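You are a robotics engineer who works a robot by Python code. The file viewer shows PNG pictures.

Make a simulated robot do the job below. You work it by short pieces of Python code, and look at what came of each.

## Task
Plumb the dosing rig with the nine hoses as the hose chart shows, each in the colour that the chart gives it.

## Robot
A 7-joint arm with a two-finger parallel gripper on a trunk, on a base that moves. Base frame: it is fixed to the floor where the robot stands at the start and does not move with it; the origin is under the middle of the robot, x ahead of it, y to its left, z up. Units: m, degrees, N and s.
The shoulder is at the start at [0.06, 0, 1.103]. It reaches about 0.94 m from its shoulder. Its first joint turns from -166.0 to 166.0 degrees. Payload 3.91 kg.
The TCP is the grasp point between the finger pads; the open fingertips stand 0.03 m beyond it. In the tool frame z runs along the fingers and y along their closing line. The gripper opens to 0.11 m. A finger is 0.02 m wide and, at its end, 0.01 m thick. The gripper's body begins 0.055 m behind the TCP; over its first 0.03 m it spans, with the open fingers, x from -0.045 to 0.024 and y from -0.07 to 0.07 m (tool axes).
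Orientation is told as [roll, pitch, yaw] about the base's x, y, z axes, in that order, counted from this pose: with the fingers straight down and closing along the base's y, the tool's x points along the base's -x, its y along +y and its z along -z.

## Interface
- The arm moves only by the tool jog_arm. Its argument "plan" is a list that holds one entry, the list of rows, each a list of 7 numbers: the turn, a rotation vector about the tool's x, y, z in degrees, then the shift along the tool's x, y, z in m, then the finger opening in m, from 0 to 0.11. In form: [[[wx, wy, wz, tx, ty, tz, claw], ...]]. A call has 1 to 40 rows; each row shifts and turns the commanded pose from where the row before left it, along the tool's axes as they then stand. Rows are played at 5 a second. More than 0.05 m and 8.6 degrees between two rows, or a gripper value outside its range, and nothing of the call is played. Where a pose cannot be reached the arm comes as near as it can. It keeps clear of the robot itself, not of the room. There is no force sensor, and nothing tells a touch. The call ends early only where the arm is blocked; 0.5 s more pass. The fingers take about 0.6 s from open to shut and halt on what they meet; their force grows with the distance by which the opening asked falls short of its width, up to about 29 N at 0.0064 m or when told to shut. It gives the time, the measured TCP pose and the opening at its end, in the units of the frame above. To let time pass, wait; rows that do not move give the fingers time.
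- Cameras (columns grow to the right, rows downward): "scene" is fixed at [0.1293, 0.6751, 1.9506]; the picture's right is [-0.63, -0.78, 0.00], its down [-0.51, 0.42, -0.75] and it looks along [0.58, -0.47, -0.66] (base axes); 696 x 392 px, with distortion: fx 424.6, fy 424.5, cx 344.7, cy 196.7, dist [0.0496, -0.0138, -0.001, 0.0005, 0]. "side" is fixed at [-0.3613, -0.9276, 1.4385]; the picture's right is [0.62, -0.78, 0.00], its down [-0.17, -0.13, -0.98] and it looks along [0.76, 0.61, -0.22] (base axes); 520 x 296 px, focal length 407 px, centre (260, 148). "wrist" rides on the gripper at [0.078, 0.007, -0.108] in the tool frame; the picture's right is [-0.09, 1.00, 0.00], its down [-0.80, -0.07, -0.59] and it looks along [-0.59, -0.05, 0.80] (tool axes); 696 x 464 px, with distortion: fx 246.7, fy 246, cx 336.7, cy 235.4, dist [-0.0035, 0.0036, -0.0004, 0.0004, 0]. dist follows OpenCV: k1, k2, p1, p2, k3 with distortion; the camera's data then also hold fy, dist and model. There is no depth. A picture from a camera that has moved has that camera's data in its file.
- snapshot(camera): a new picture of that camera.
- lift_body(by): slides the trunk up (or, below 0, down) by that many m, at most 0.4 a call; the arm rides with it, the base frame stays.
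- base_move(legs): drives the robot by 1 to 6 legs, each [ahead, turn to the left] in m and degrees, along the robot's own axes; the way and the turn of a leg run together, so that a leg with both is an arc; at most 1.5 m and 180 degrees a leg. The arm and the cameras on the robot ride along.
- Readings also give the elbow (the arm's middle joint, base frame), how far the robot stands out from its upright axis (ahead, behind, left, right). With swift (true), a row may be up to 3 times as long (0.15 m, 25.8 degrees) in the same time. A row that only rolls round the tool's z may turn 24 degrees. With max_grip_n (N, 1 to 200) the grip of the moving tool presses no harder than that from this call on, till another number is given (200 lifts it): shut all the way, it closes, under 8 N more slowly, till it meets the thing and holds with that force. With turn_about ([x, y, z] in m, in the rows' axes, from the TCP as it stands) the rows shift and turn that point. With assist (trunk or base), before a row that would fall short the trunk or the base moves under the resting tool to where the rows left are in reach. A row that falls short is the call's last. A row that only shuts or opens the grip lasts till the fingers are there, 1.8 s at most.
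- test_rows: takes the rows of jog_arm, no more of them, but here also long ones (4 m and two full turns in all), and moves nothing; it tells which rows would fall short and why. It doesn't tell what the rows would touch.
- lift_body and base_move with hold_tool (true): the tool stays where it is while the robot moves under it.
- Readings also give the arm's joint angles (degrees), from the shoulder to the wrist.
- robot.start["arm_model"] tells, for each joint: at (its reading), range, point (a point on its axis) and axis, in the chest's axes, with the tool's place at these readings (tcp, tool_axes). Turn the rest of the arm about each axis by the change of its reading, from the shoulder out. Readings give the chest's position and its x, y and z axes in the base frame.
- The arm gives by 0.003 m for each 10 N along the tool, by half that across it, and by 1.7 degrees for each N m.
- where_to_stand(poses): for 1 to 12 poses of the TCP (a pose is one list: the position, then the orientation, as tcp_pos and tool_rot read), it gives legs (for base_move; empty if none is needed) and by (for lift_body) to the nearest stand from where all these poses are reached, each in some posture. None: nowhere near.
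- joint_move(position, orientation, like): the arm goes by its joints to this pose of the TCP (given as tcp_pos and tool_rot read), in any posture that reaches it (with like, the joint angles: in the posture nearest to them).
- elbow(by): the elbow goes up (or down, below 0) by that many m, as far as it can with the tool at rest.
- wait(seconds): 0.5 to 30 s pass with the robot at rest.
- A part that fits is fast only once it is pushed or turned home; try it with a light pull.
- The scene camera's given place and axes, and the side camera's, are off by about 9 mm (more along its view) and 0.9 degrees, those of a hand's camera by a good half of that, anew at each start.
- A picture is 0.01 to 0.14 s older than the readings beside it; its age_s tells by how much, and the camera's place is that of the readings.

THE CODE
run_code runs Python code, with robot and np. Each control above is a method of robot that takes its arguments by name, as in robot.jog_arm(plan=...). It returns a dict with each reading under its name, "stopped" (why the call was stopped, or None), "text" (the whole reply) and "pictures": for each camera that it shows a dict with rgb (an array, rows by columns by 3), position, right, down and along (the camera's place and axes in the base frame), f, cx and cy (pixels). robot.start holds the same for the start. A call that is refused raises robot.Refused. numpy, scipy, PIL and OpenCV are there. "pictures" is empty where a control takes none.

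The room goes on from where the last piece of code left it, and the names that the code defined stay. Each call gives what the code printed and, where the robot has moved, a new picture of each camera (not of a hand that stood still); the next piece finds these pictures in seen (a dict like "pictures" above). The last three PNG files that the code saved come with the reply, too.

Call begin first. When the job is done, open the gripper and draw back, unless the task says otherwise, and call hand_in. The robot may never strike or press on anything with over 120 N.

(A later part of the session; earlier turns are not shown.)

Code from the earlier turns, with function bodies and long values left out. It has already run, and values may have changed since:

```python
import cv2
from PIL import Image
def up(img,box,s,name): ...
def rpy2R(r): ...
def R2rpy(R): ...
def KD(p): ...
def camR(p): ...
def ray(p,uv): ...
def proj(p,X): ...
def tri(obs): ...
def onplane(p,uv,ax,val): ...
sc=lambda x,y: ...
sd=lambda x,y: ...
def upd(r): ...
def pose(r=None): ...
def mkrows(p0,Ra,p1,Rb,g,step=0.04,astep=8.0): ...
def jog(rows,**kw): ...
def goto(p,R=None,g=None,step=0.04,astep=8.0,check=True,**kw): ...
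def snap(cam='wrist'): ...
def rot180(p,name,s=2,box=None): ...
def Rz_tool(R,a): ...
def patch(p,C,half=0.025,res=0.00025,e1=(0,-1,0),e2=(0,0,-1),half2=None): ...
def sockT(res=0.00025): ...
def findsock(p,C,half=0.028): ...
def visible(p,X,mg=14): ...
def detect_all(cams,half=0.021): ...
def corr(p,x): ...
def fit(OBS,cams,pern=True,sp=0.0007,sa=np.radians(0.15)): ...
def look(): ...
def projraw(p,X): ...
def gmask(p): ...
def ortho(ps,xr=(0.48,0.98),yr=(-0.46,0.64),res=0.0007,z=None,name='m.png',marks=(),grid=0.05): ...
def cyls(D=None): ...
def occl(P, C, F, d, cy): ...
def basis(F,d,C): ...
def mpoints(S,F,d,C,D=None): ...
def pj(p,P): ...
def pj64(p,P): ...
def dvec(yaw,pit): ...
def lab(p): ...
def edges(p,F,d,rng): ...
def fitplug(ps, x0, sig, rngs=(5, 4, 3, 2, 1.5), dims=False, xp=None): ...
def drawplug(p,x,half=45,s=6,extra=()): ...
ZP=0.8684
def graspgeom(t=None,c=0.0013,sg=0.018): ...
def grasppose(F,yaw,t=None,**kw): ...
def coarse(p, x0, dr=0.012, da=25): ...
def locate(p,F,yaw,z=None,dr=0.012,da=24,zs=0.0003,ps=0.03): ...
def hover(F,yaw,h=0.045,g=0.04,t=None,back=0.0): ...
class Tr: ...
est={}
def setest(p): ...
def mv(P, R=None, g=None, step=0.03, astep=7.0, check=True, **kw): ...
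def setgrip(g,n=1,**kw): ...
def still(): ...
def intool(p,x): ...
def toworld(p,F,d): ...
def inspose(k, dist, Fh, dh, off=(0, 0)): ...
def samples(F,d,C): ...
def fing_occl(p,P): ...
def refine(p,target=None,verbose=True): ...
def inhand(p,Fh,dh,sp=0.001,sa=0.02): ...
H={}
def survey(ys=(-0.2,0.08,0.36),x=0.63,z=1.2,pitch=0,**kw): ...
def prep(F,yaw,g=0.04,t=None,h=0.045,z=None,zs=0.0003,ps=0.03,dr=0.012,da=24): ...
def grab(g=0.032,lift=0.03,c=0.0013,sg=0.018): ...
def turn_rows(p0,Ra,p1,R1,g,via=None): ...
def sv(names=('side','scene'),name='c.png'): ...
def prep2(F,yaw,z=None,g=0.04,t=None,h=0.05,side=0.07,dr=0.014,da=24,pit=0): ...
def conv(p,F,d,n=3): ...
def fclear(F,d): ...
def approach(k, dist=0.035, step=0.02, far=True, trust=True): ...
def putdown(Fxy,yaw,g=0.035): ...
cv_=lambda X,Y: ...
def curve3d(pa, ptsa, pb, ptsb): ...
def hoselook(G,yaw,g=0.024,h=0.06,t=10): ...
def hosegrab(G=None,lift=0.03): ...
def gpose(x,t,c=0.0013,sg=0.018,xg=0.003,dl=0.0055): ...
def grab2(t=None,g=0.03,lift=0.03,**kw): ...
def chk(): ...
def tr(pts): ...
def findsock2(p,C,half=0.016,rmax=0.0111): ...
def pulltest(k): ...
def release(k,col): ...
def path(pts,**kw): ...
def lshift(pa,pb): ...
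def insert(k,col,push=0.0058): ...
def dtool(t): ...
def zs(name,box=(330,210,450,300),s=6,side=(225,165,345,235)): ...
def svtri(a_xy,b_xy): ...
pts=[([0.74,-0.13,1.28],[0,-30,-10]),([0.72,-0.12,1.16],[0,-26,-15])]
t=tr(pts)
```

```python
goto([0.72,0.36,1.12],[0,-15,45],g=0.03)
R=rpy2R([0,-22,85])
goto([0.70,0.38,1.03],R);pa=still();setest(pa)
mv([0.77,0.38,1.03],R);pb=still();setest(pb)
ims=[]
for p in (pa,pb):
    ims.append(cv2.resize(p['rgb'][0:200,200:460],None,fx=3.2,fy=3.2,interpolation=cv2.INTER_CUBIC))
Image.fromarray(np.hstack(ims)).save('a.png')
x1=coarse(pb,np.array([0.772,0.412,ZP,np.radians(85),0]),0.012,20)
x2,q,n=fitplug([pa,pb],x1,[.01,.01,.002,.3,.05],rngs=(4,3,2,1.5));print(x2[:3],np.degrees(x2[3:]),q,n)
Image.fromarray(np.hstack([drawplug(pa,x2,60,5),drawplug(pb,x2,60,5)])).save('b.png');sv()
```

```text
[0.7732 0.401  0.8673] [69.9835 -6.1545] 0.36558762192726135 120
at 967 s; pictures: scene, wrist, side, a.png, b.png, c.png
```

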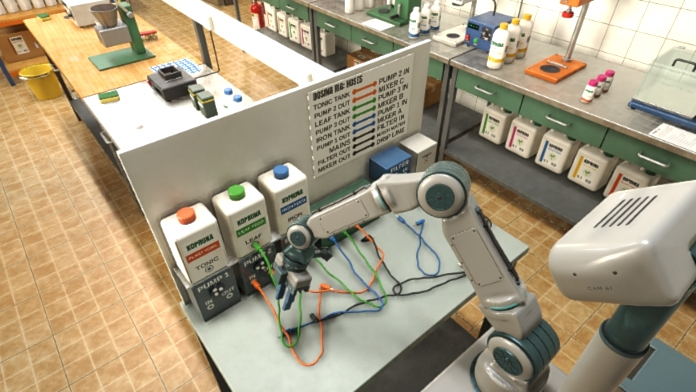

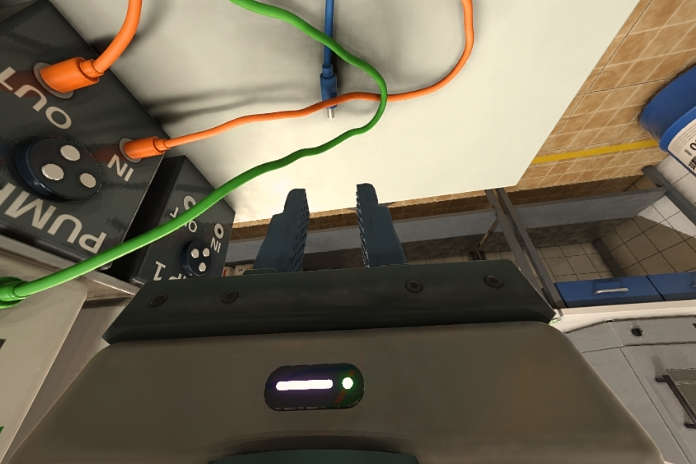

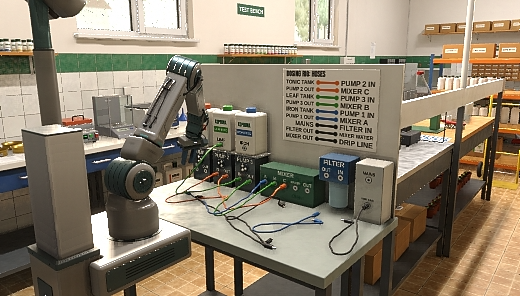

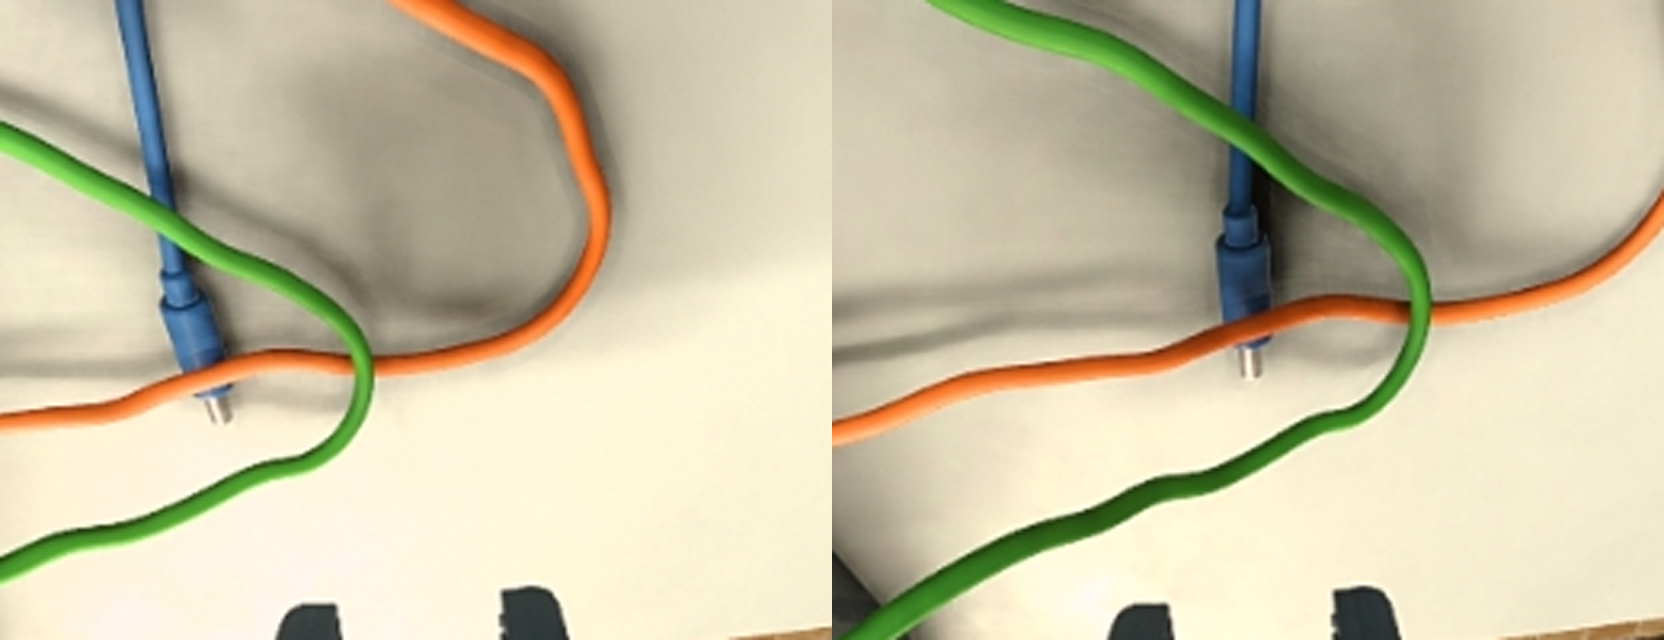

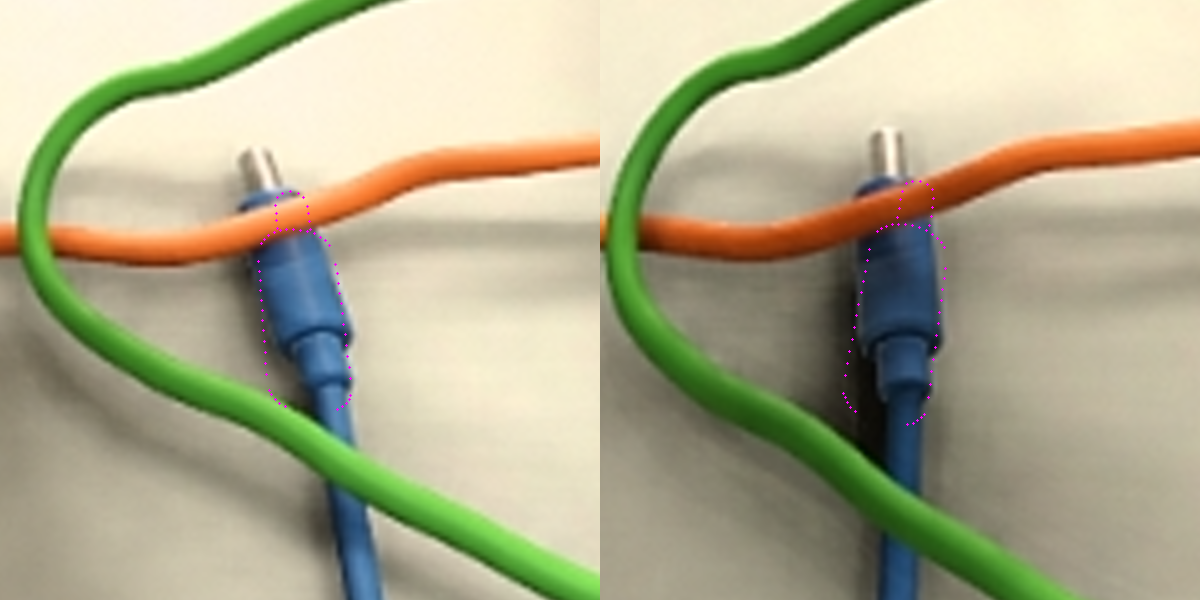

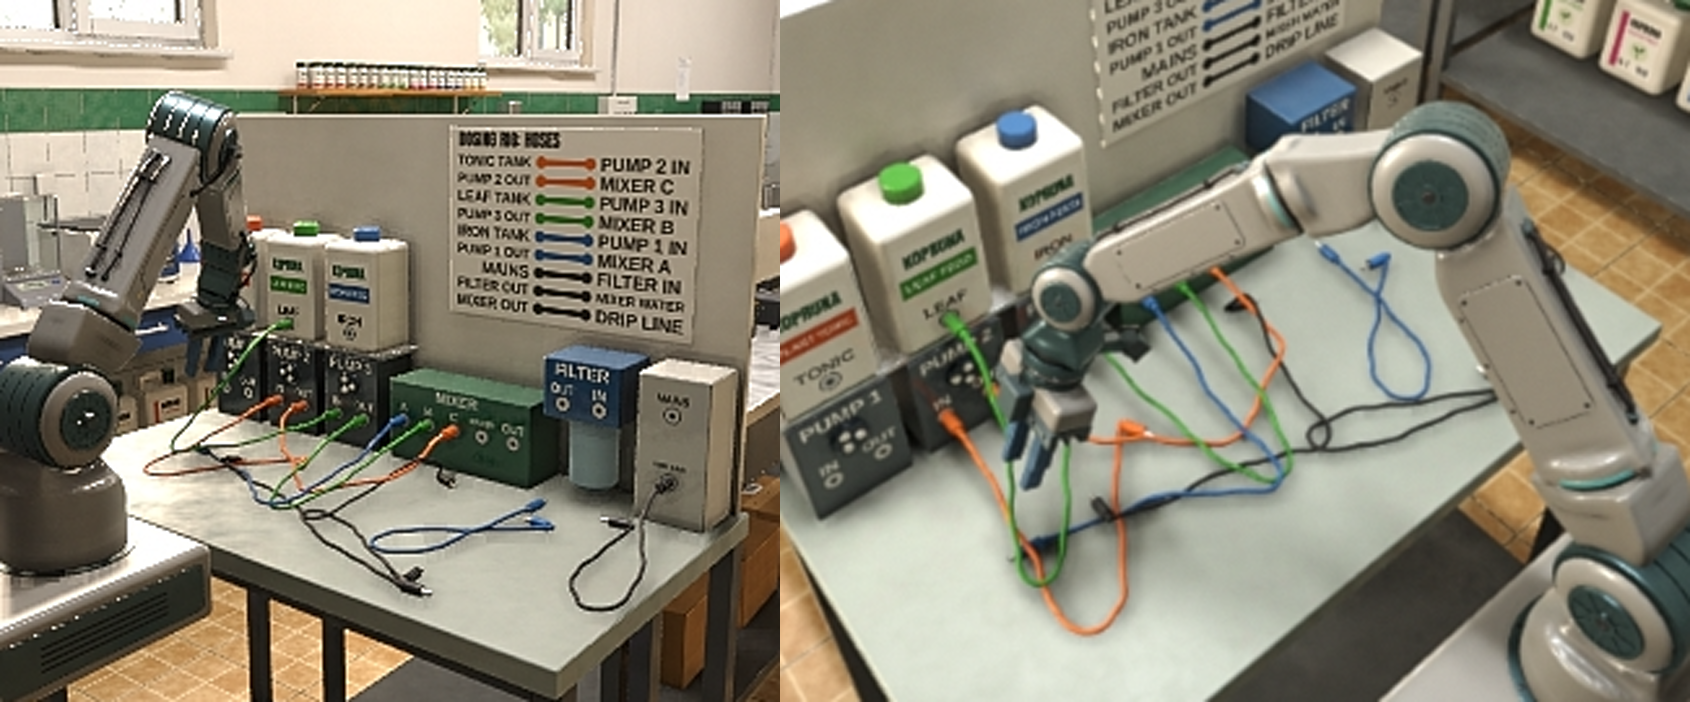

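```python
def t2(a,b): 
    f=lambda u:(200+(u[0]+0.5)/3.2-0.5,(u[1]+0.5)/3.2-0.5)
    return tri([(pa,f(a)),(pb,f((b[0]-832,b[1])))])
for n,a,b in [('tip',(222,416),(1251,370)),('boot',(175,280),(1241,215)),('G p3in kink',(240,262),(1345,197)),('G leaf kink',(290,467),(1340,420)),('O kink',(280,360),(1335,305)),('O kink2',(115,410),(1150,362)),('G bight',(362,370),(1420,310))]:
    print(n,t2(a,b))
x1=np.array([0.7715,0.4115,ZP,np.radians(89),0])
x2,q,n=fitplug([pa,pb],x1,[.003,.003,.001,.1,.03],rngs=(3,2,1.5));print(x2[:3],np.degrees(x2[3:]),q,n)
Image.fromarray(np.hstack([drawplug(pa,x2,60,5),drawplug(pb,x2,60,5)])).save('b.png')
```

```text
tip (array([0.7728, 0.4219, 0.8685]), [0.00034652187606693116, 0.00034652187606706364])
boot (array([0.767 , 0.3753, 0.8733]), [4.956833581967372e-05, 4.956833581967614e-05])
G p3in kink (array([0.7405, 0.364 , 0.8977]), [0.0009219471373843193, 0.0009219471373841387])
G leaf kink (array([0.7468, 0.4217, 0.9007]), [0.00043637305702944046, 0.00043637305702955945])
O kink (array([0.7446, 0.4006, 0.8784]), [0.00020431431108730038, 0.0002043143110873573])
O kink2 (array([0.8017, 0.408 , 0.8773]), [0.0003761479024316175, 0.00037614790243149337])
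G bight (array([0.7207, 0.4056, 0.8812]), [0.0004745284415323431, 0.000474528441532482])
[0.7713 0.4102 0.8688] [83.9892 -3.3519] 0.6339015960693359 120
at 967 s; pictures: b.png
```

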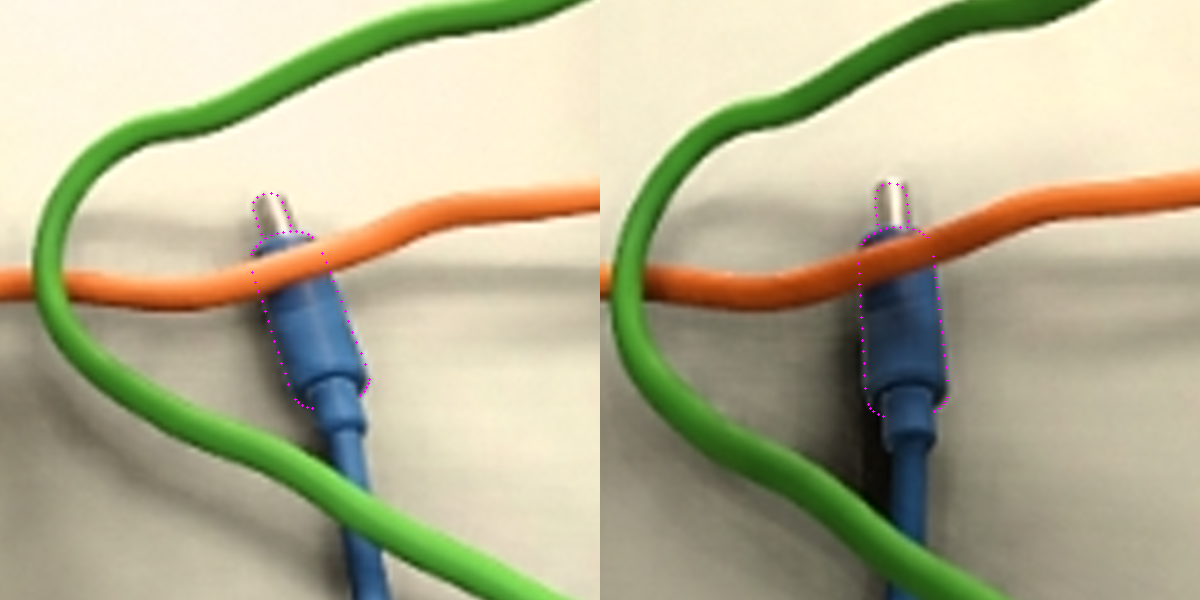

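```python
xx=x2.copy();xx[2]=ZP;yaw=np.degrees(xx[3]);D=dvec(xx[3],0)
P,R=grasppose(xx[:3],yaw,28,sg=0.019)
mv(P-0.007*D+[0,0,0.055],R,g=0.026)
p=still();setest(p);x3,q,n=fitplug([p],x2,[.003,.003,.0005,.1,.03],rngs=(3,2,1.5));print(x3[:3],np.degrees(x3[3:]),q)
im1=drawplug(p,x3,60,5)
if q>0.5: xx[:2]=x3[:2];xx[3]=x3[3]
P,R=grasppose(xx[:3],np.degrees(xx[3]),28,sg=0.019)
mv(P-0.007*D+[0,0,0.02],R,step=0.01)
p=still();x3,q,n=fitplug([p],x3,[.003,.003,.0005,.1,.03],rngs=(3,2,1.5));print(x3[:3],np.degrees(x3[3:]),q,p['pt']-est['P'])
Image.fromarray(np.hstack([im1,drawplug(p,x3,60,5)])).save('b.png')
```

```text
[0.7714 0.4118 0.869 ] [84.2099 -2.0973] 0.5943154096603394
[0.7721 0.4128 0.869 ] [84.2955  0.2061] 0.5181825160980225 [ 0.0004 -0.0014 -0.0011]
at 970 s; pictures: scene, wrist, side, b.png
```

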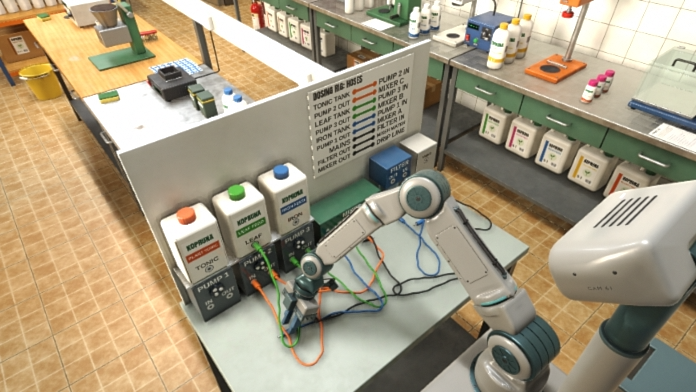

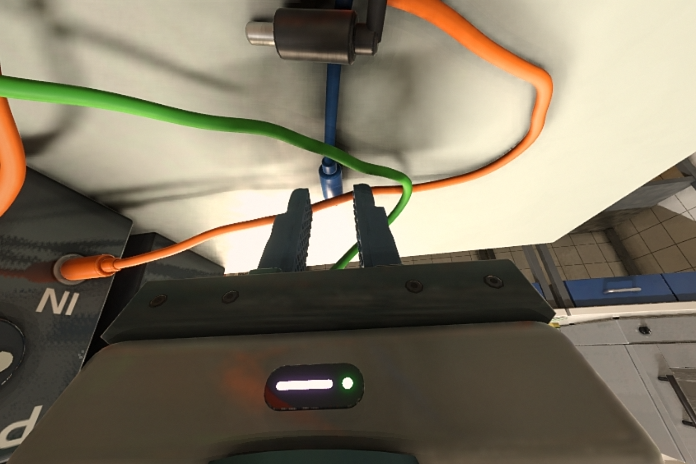

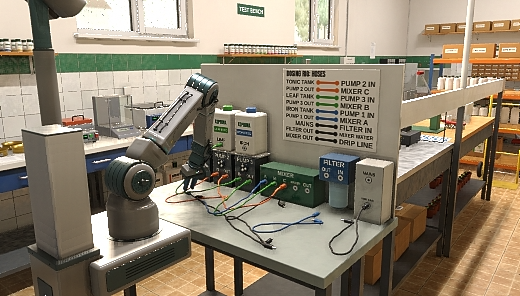

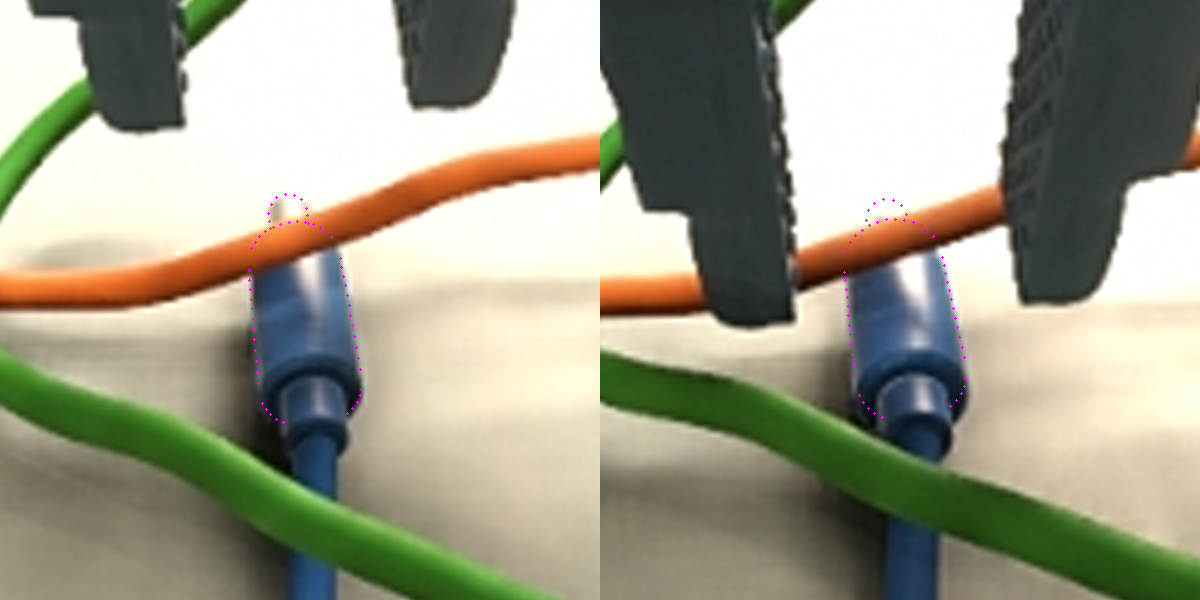

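```python
dz=p['pt'][2]-est['P'][2];setest(p);est['P'][2]-=dz/2
xx[:2]=[0.7719,0.4115]
P,R=grasppose(xx[:3],np.degrees(xx[3]),28,sg=0.0185)
mv(P-0.008*D+[0,0,0.012],R,step=0.006);mv(P-0.008*D+[0,0,0.0005],step=0.006);mv(P,step=0.004)
p3=still();x3,q,n=fitplug([p3],xx,[.003,.003,.0006,.1,.02],rngs=(3,2,1.5));F0,d0=intool(p3,x3);print(np.round(F0*1000,1),d0,q)
gap=setgrip(0.0);print('gap',gap);F0[1]=0.0002;d0[1]=0;d0/=np.linalg.norm(d0)
p4=still()
mv(est['P']+[0,0,0.006]-0.004*D,step=0.006);mv(est['P']+[0,0,0.006]-0.02*D,step=0.006)
p5=still();Fh,dh,x5=inhand(p5,F0,d0);H.update(F0=F0,d0=d0,F=Fh,d=dh)
Image.fromarray(np.hstack([drawplug(p3,x3,60,4),drawplug(p4,x3,60,4),drawplug(p5,x5,60,4)])).save('b.png');sv()
```

```text
[-13.1  -1.4  37. ] [-0.8546 -0.0013  0.5192] 0.571658730506897
gap 0.014
 inhand [-12.1  -0.2  37.8] tilt 33.5 yaw 0.1 q 0.47 n 50
at 977 s; pictures: scene, wrist, side, b.png, c.png
```

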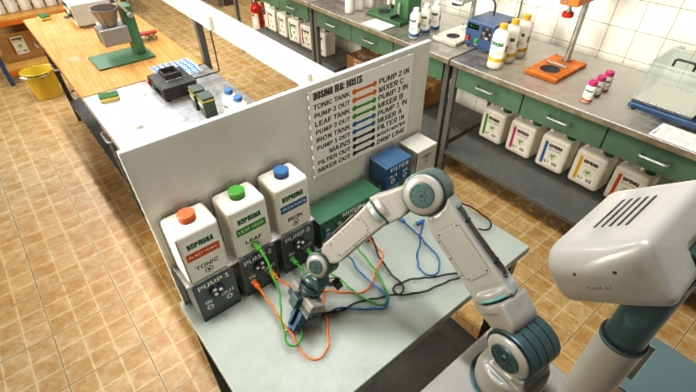

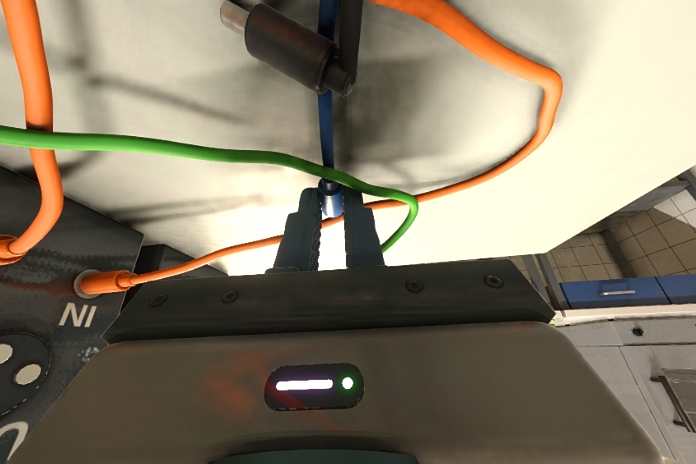

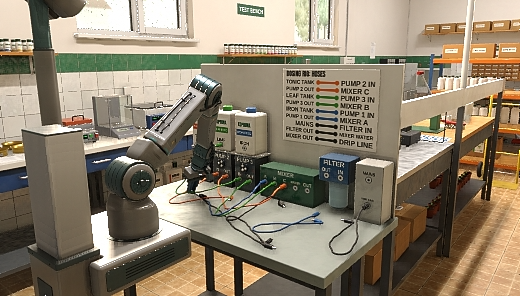

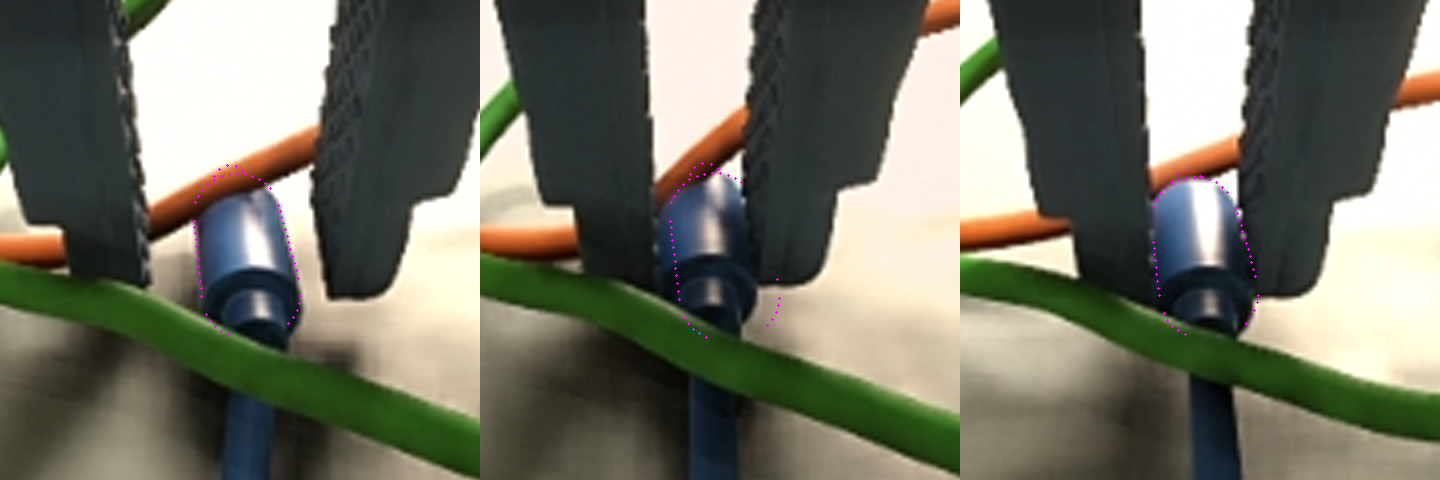

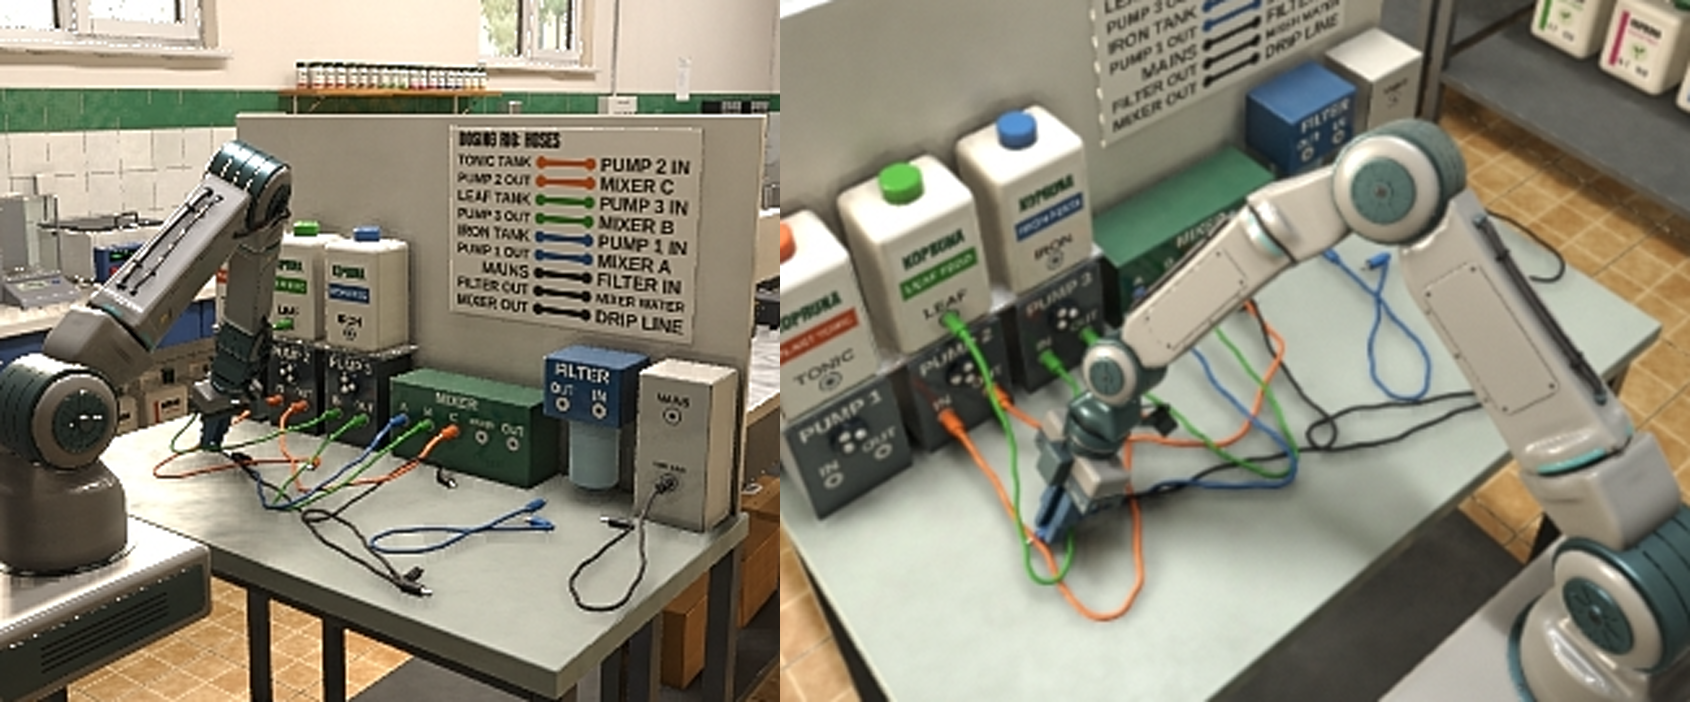

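```python
mv(est['P']+[0,0,0.012]-0.008*D,step=0.005);pa=still()
mv(est['P']+[0,0,0.03],step=0.008);pb=still();Fh,dh,x5=inhand(pb,H['F'],H['d'],sa=0.06)
Image.fromarray(np.hstack([cv2.resize(p['rgb'][60:290,220:450],None,fx=3.5,fy=3.5,interpolation=cv2.INTER_CUBIC) for p in (pa,pb)])).save('b.png');sv()
```

```text
inhand [-12.    0.1  37.4] tilt 29.9 yaw -0.7 q 0.52 n 40
at 980 s; pictures: scene, wrist, side, b.png, c.png
```

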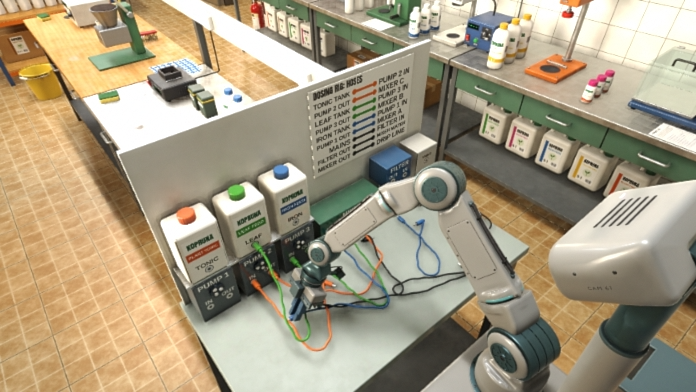

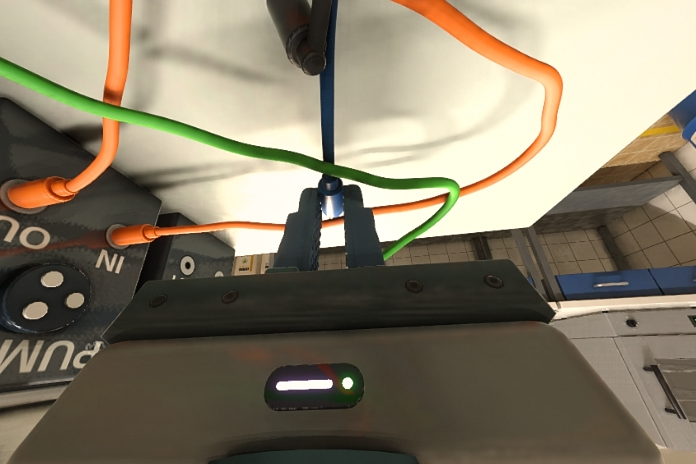

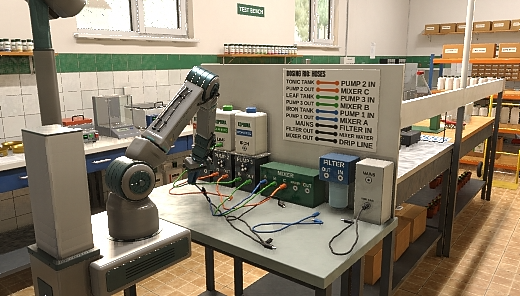

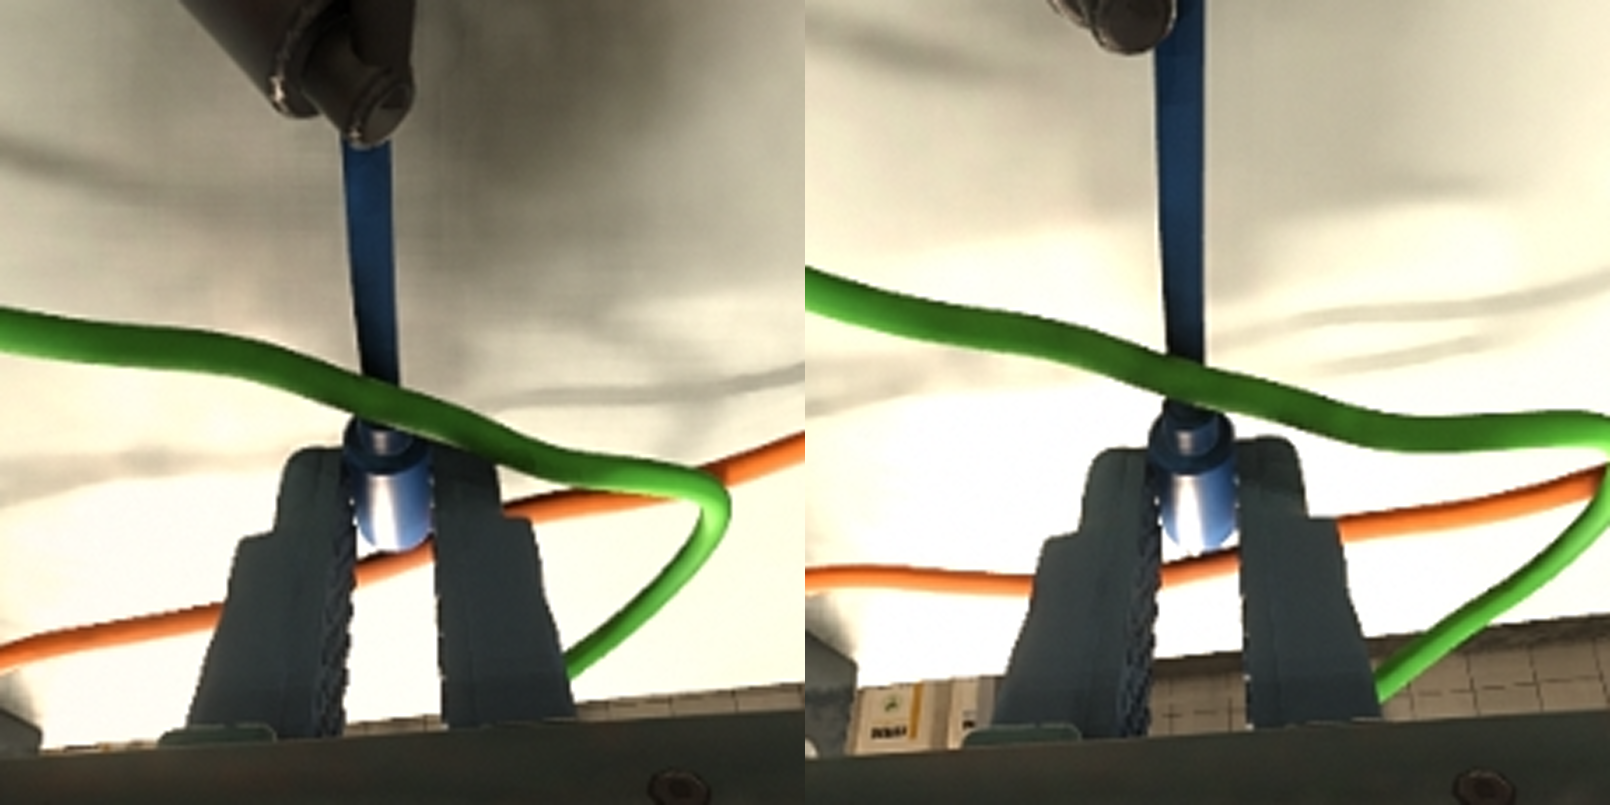

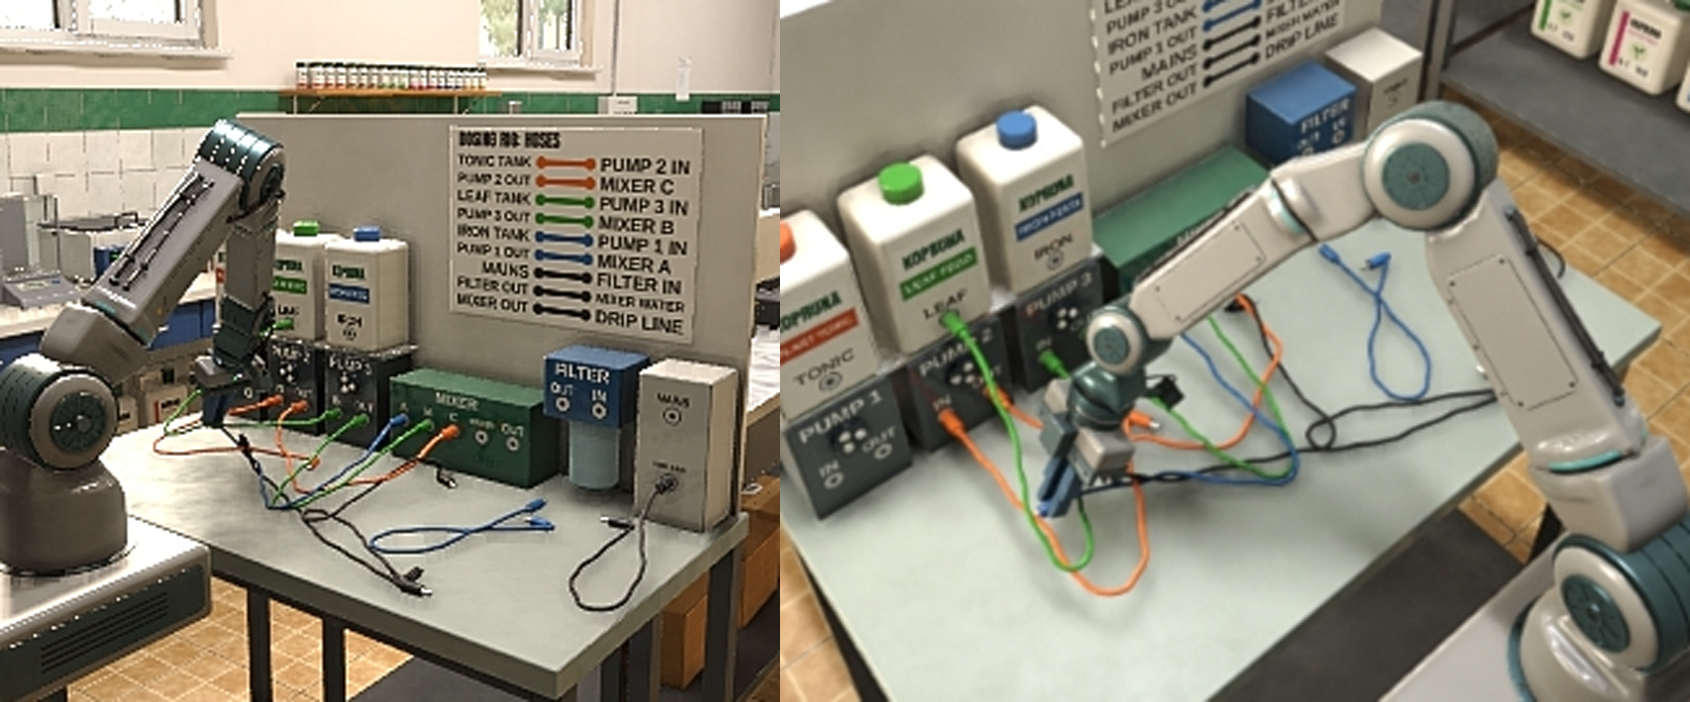

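```python
print(est['P'])
mv(est['P']+[0,-0.01,0.05],step=0.01);pa=still();sv(name='a.png')
mv(est['P']+[0,-0.015,0.05],step=0.01);pb=still()
Image.fromarray(np.hstack([cv2.resize(p['rgb'][0:290,150:520],None,fx=2.2,fy=2.2,interpolation=cv2.INTER_CUBIC) for p in (pa,pb)])).save('b.png');sv()
```

```text
[0.7657 0.3519 0.9475]
at 985 s; pictures: scene, wrist, side, a.png, b.png, c.png
```

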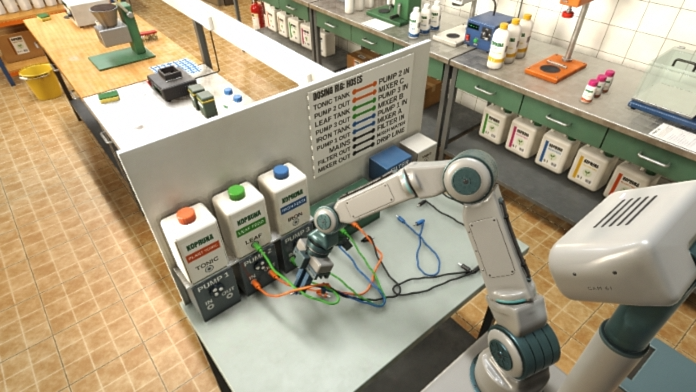

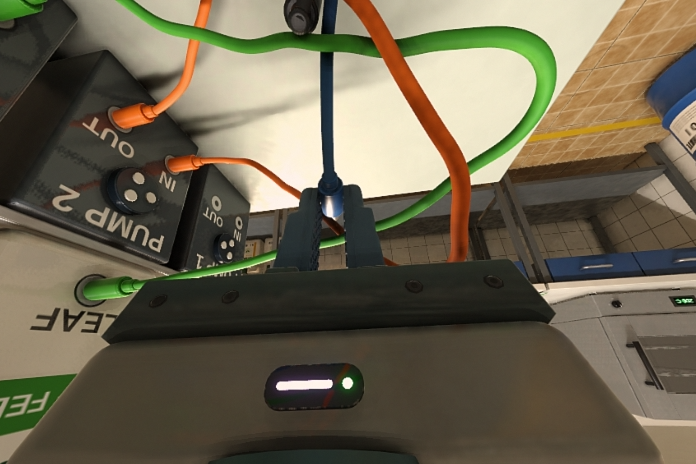

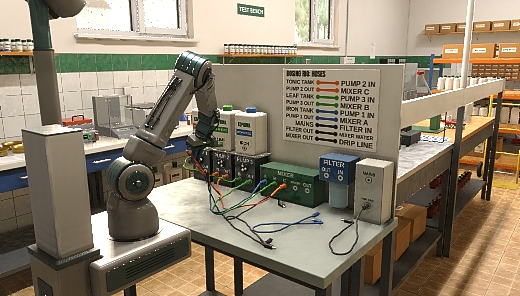

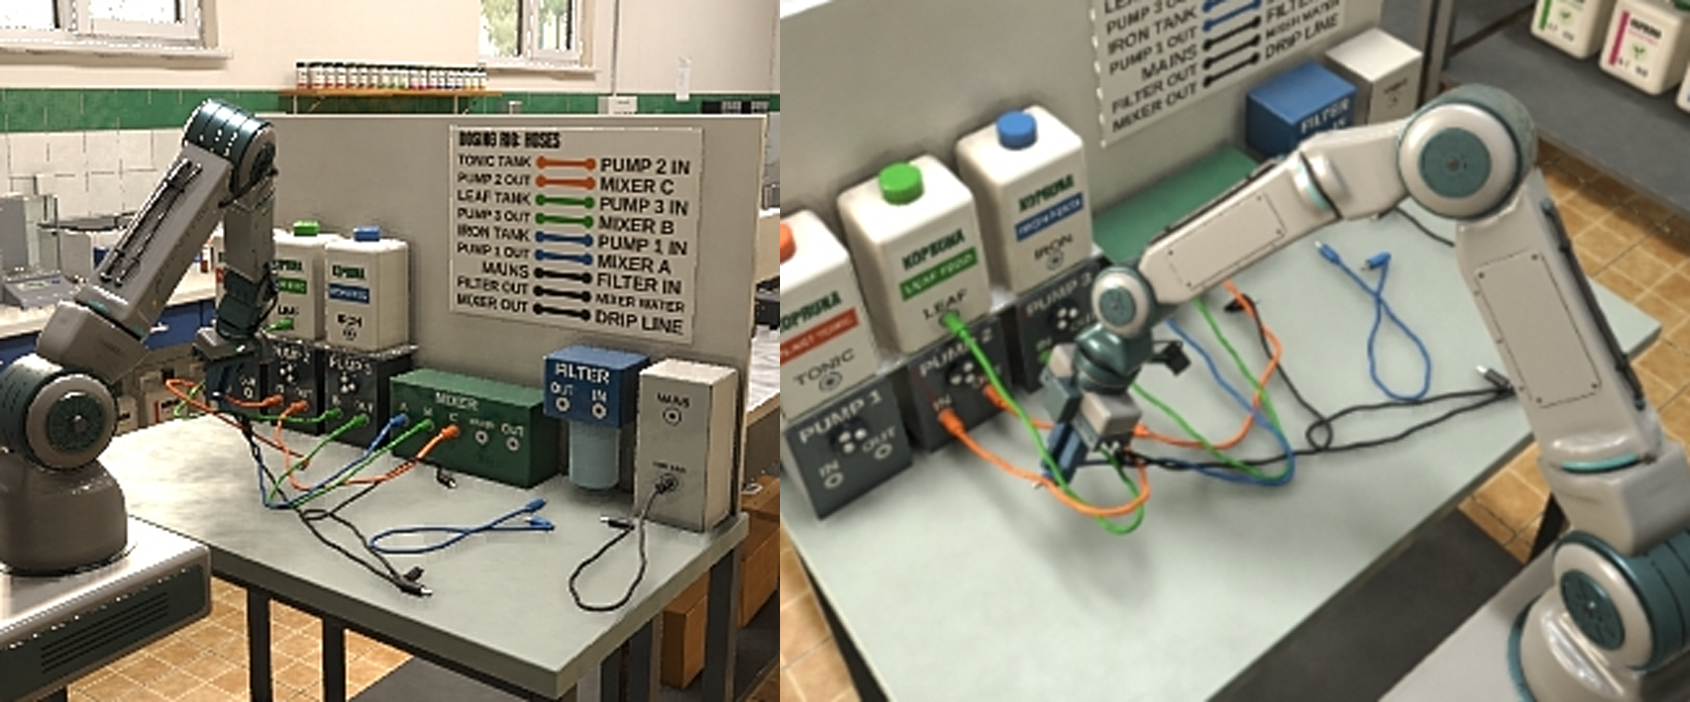

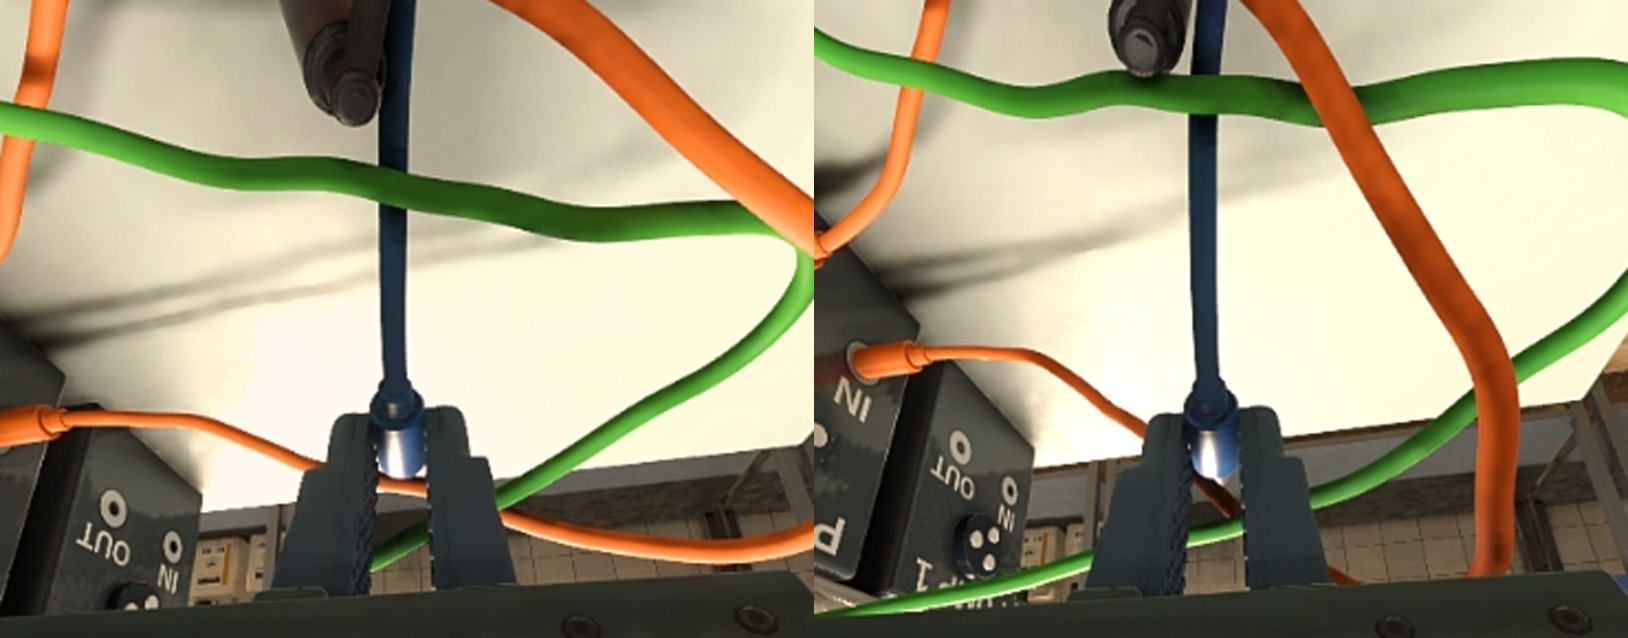

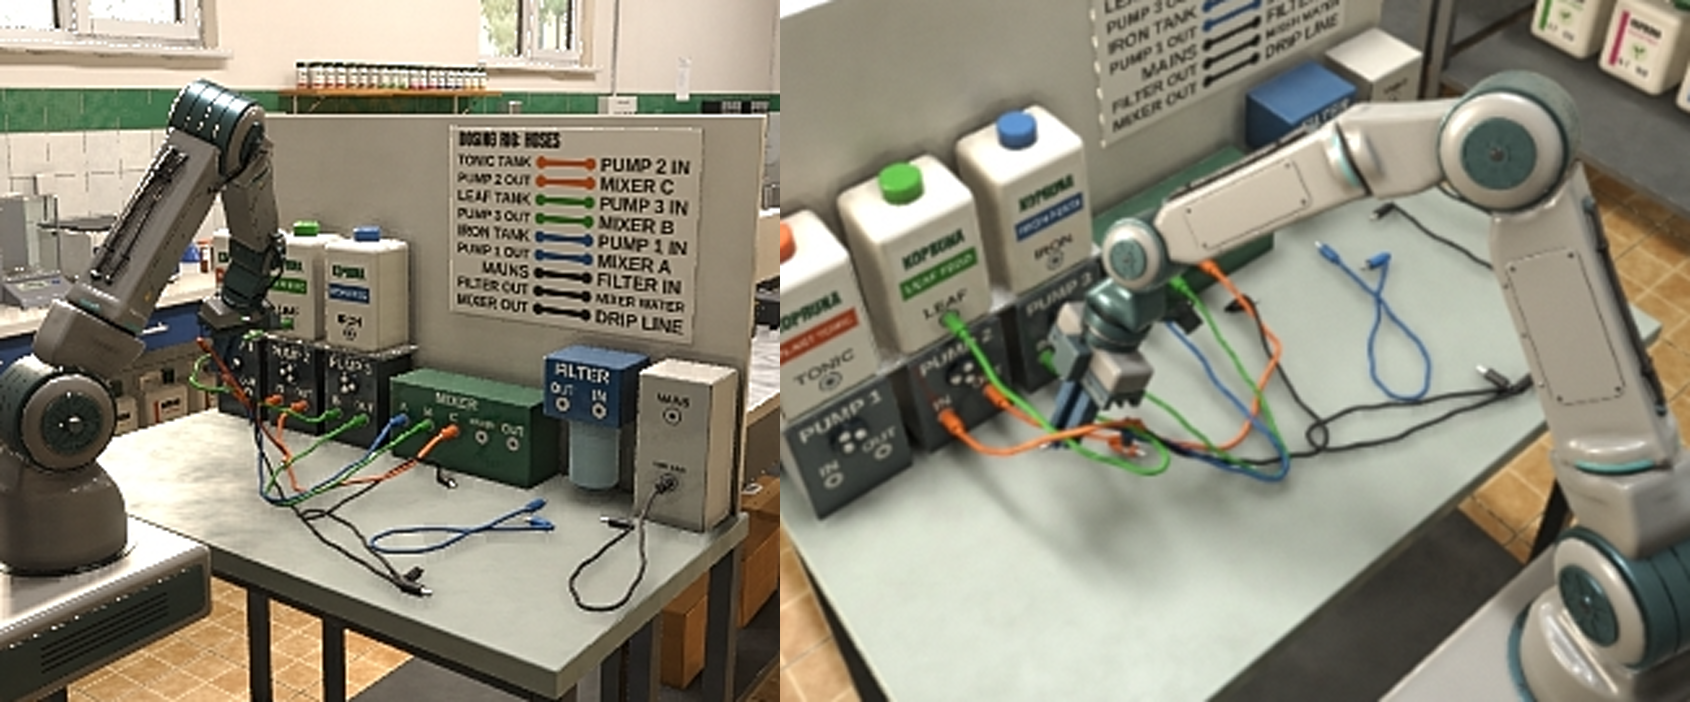

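```python
path([([0.76,0.29,1.09],[0,-32,84])],step=0.01);pa=still();sv(name='a.png')
path([([0.755,0.25,1.14],[0,-36,84])],step=0.01);pb=still();chk()
Image.fromarray(np.hstack([cv2.resize(p['rgb'][0:290,150:520],None,fx=2.2,fy=2.2,interpolation=cv2.INTER_CUBIC) for p in (pa,pb)])).save('b.png');sv()
```

```text
dev [ 1.1  0.7 -1.4] gap 0.0135
 inhand [-12.    0.   37.4] tilt 29.3 yaw -0.7 q 0.82 n 42
at 992 s; pictures: scene, wrist, side, a.png, b.png, c.png
```

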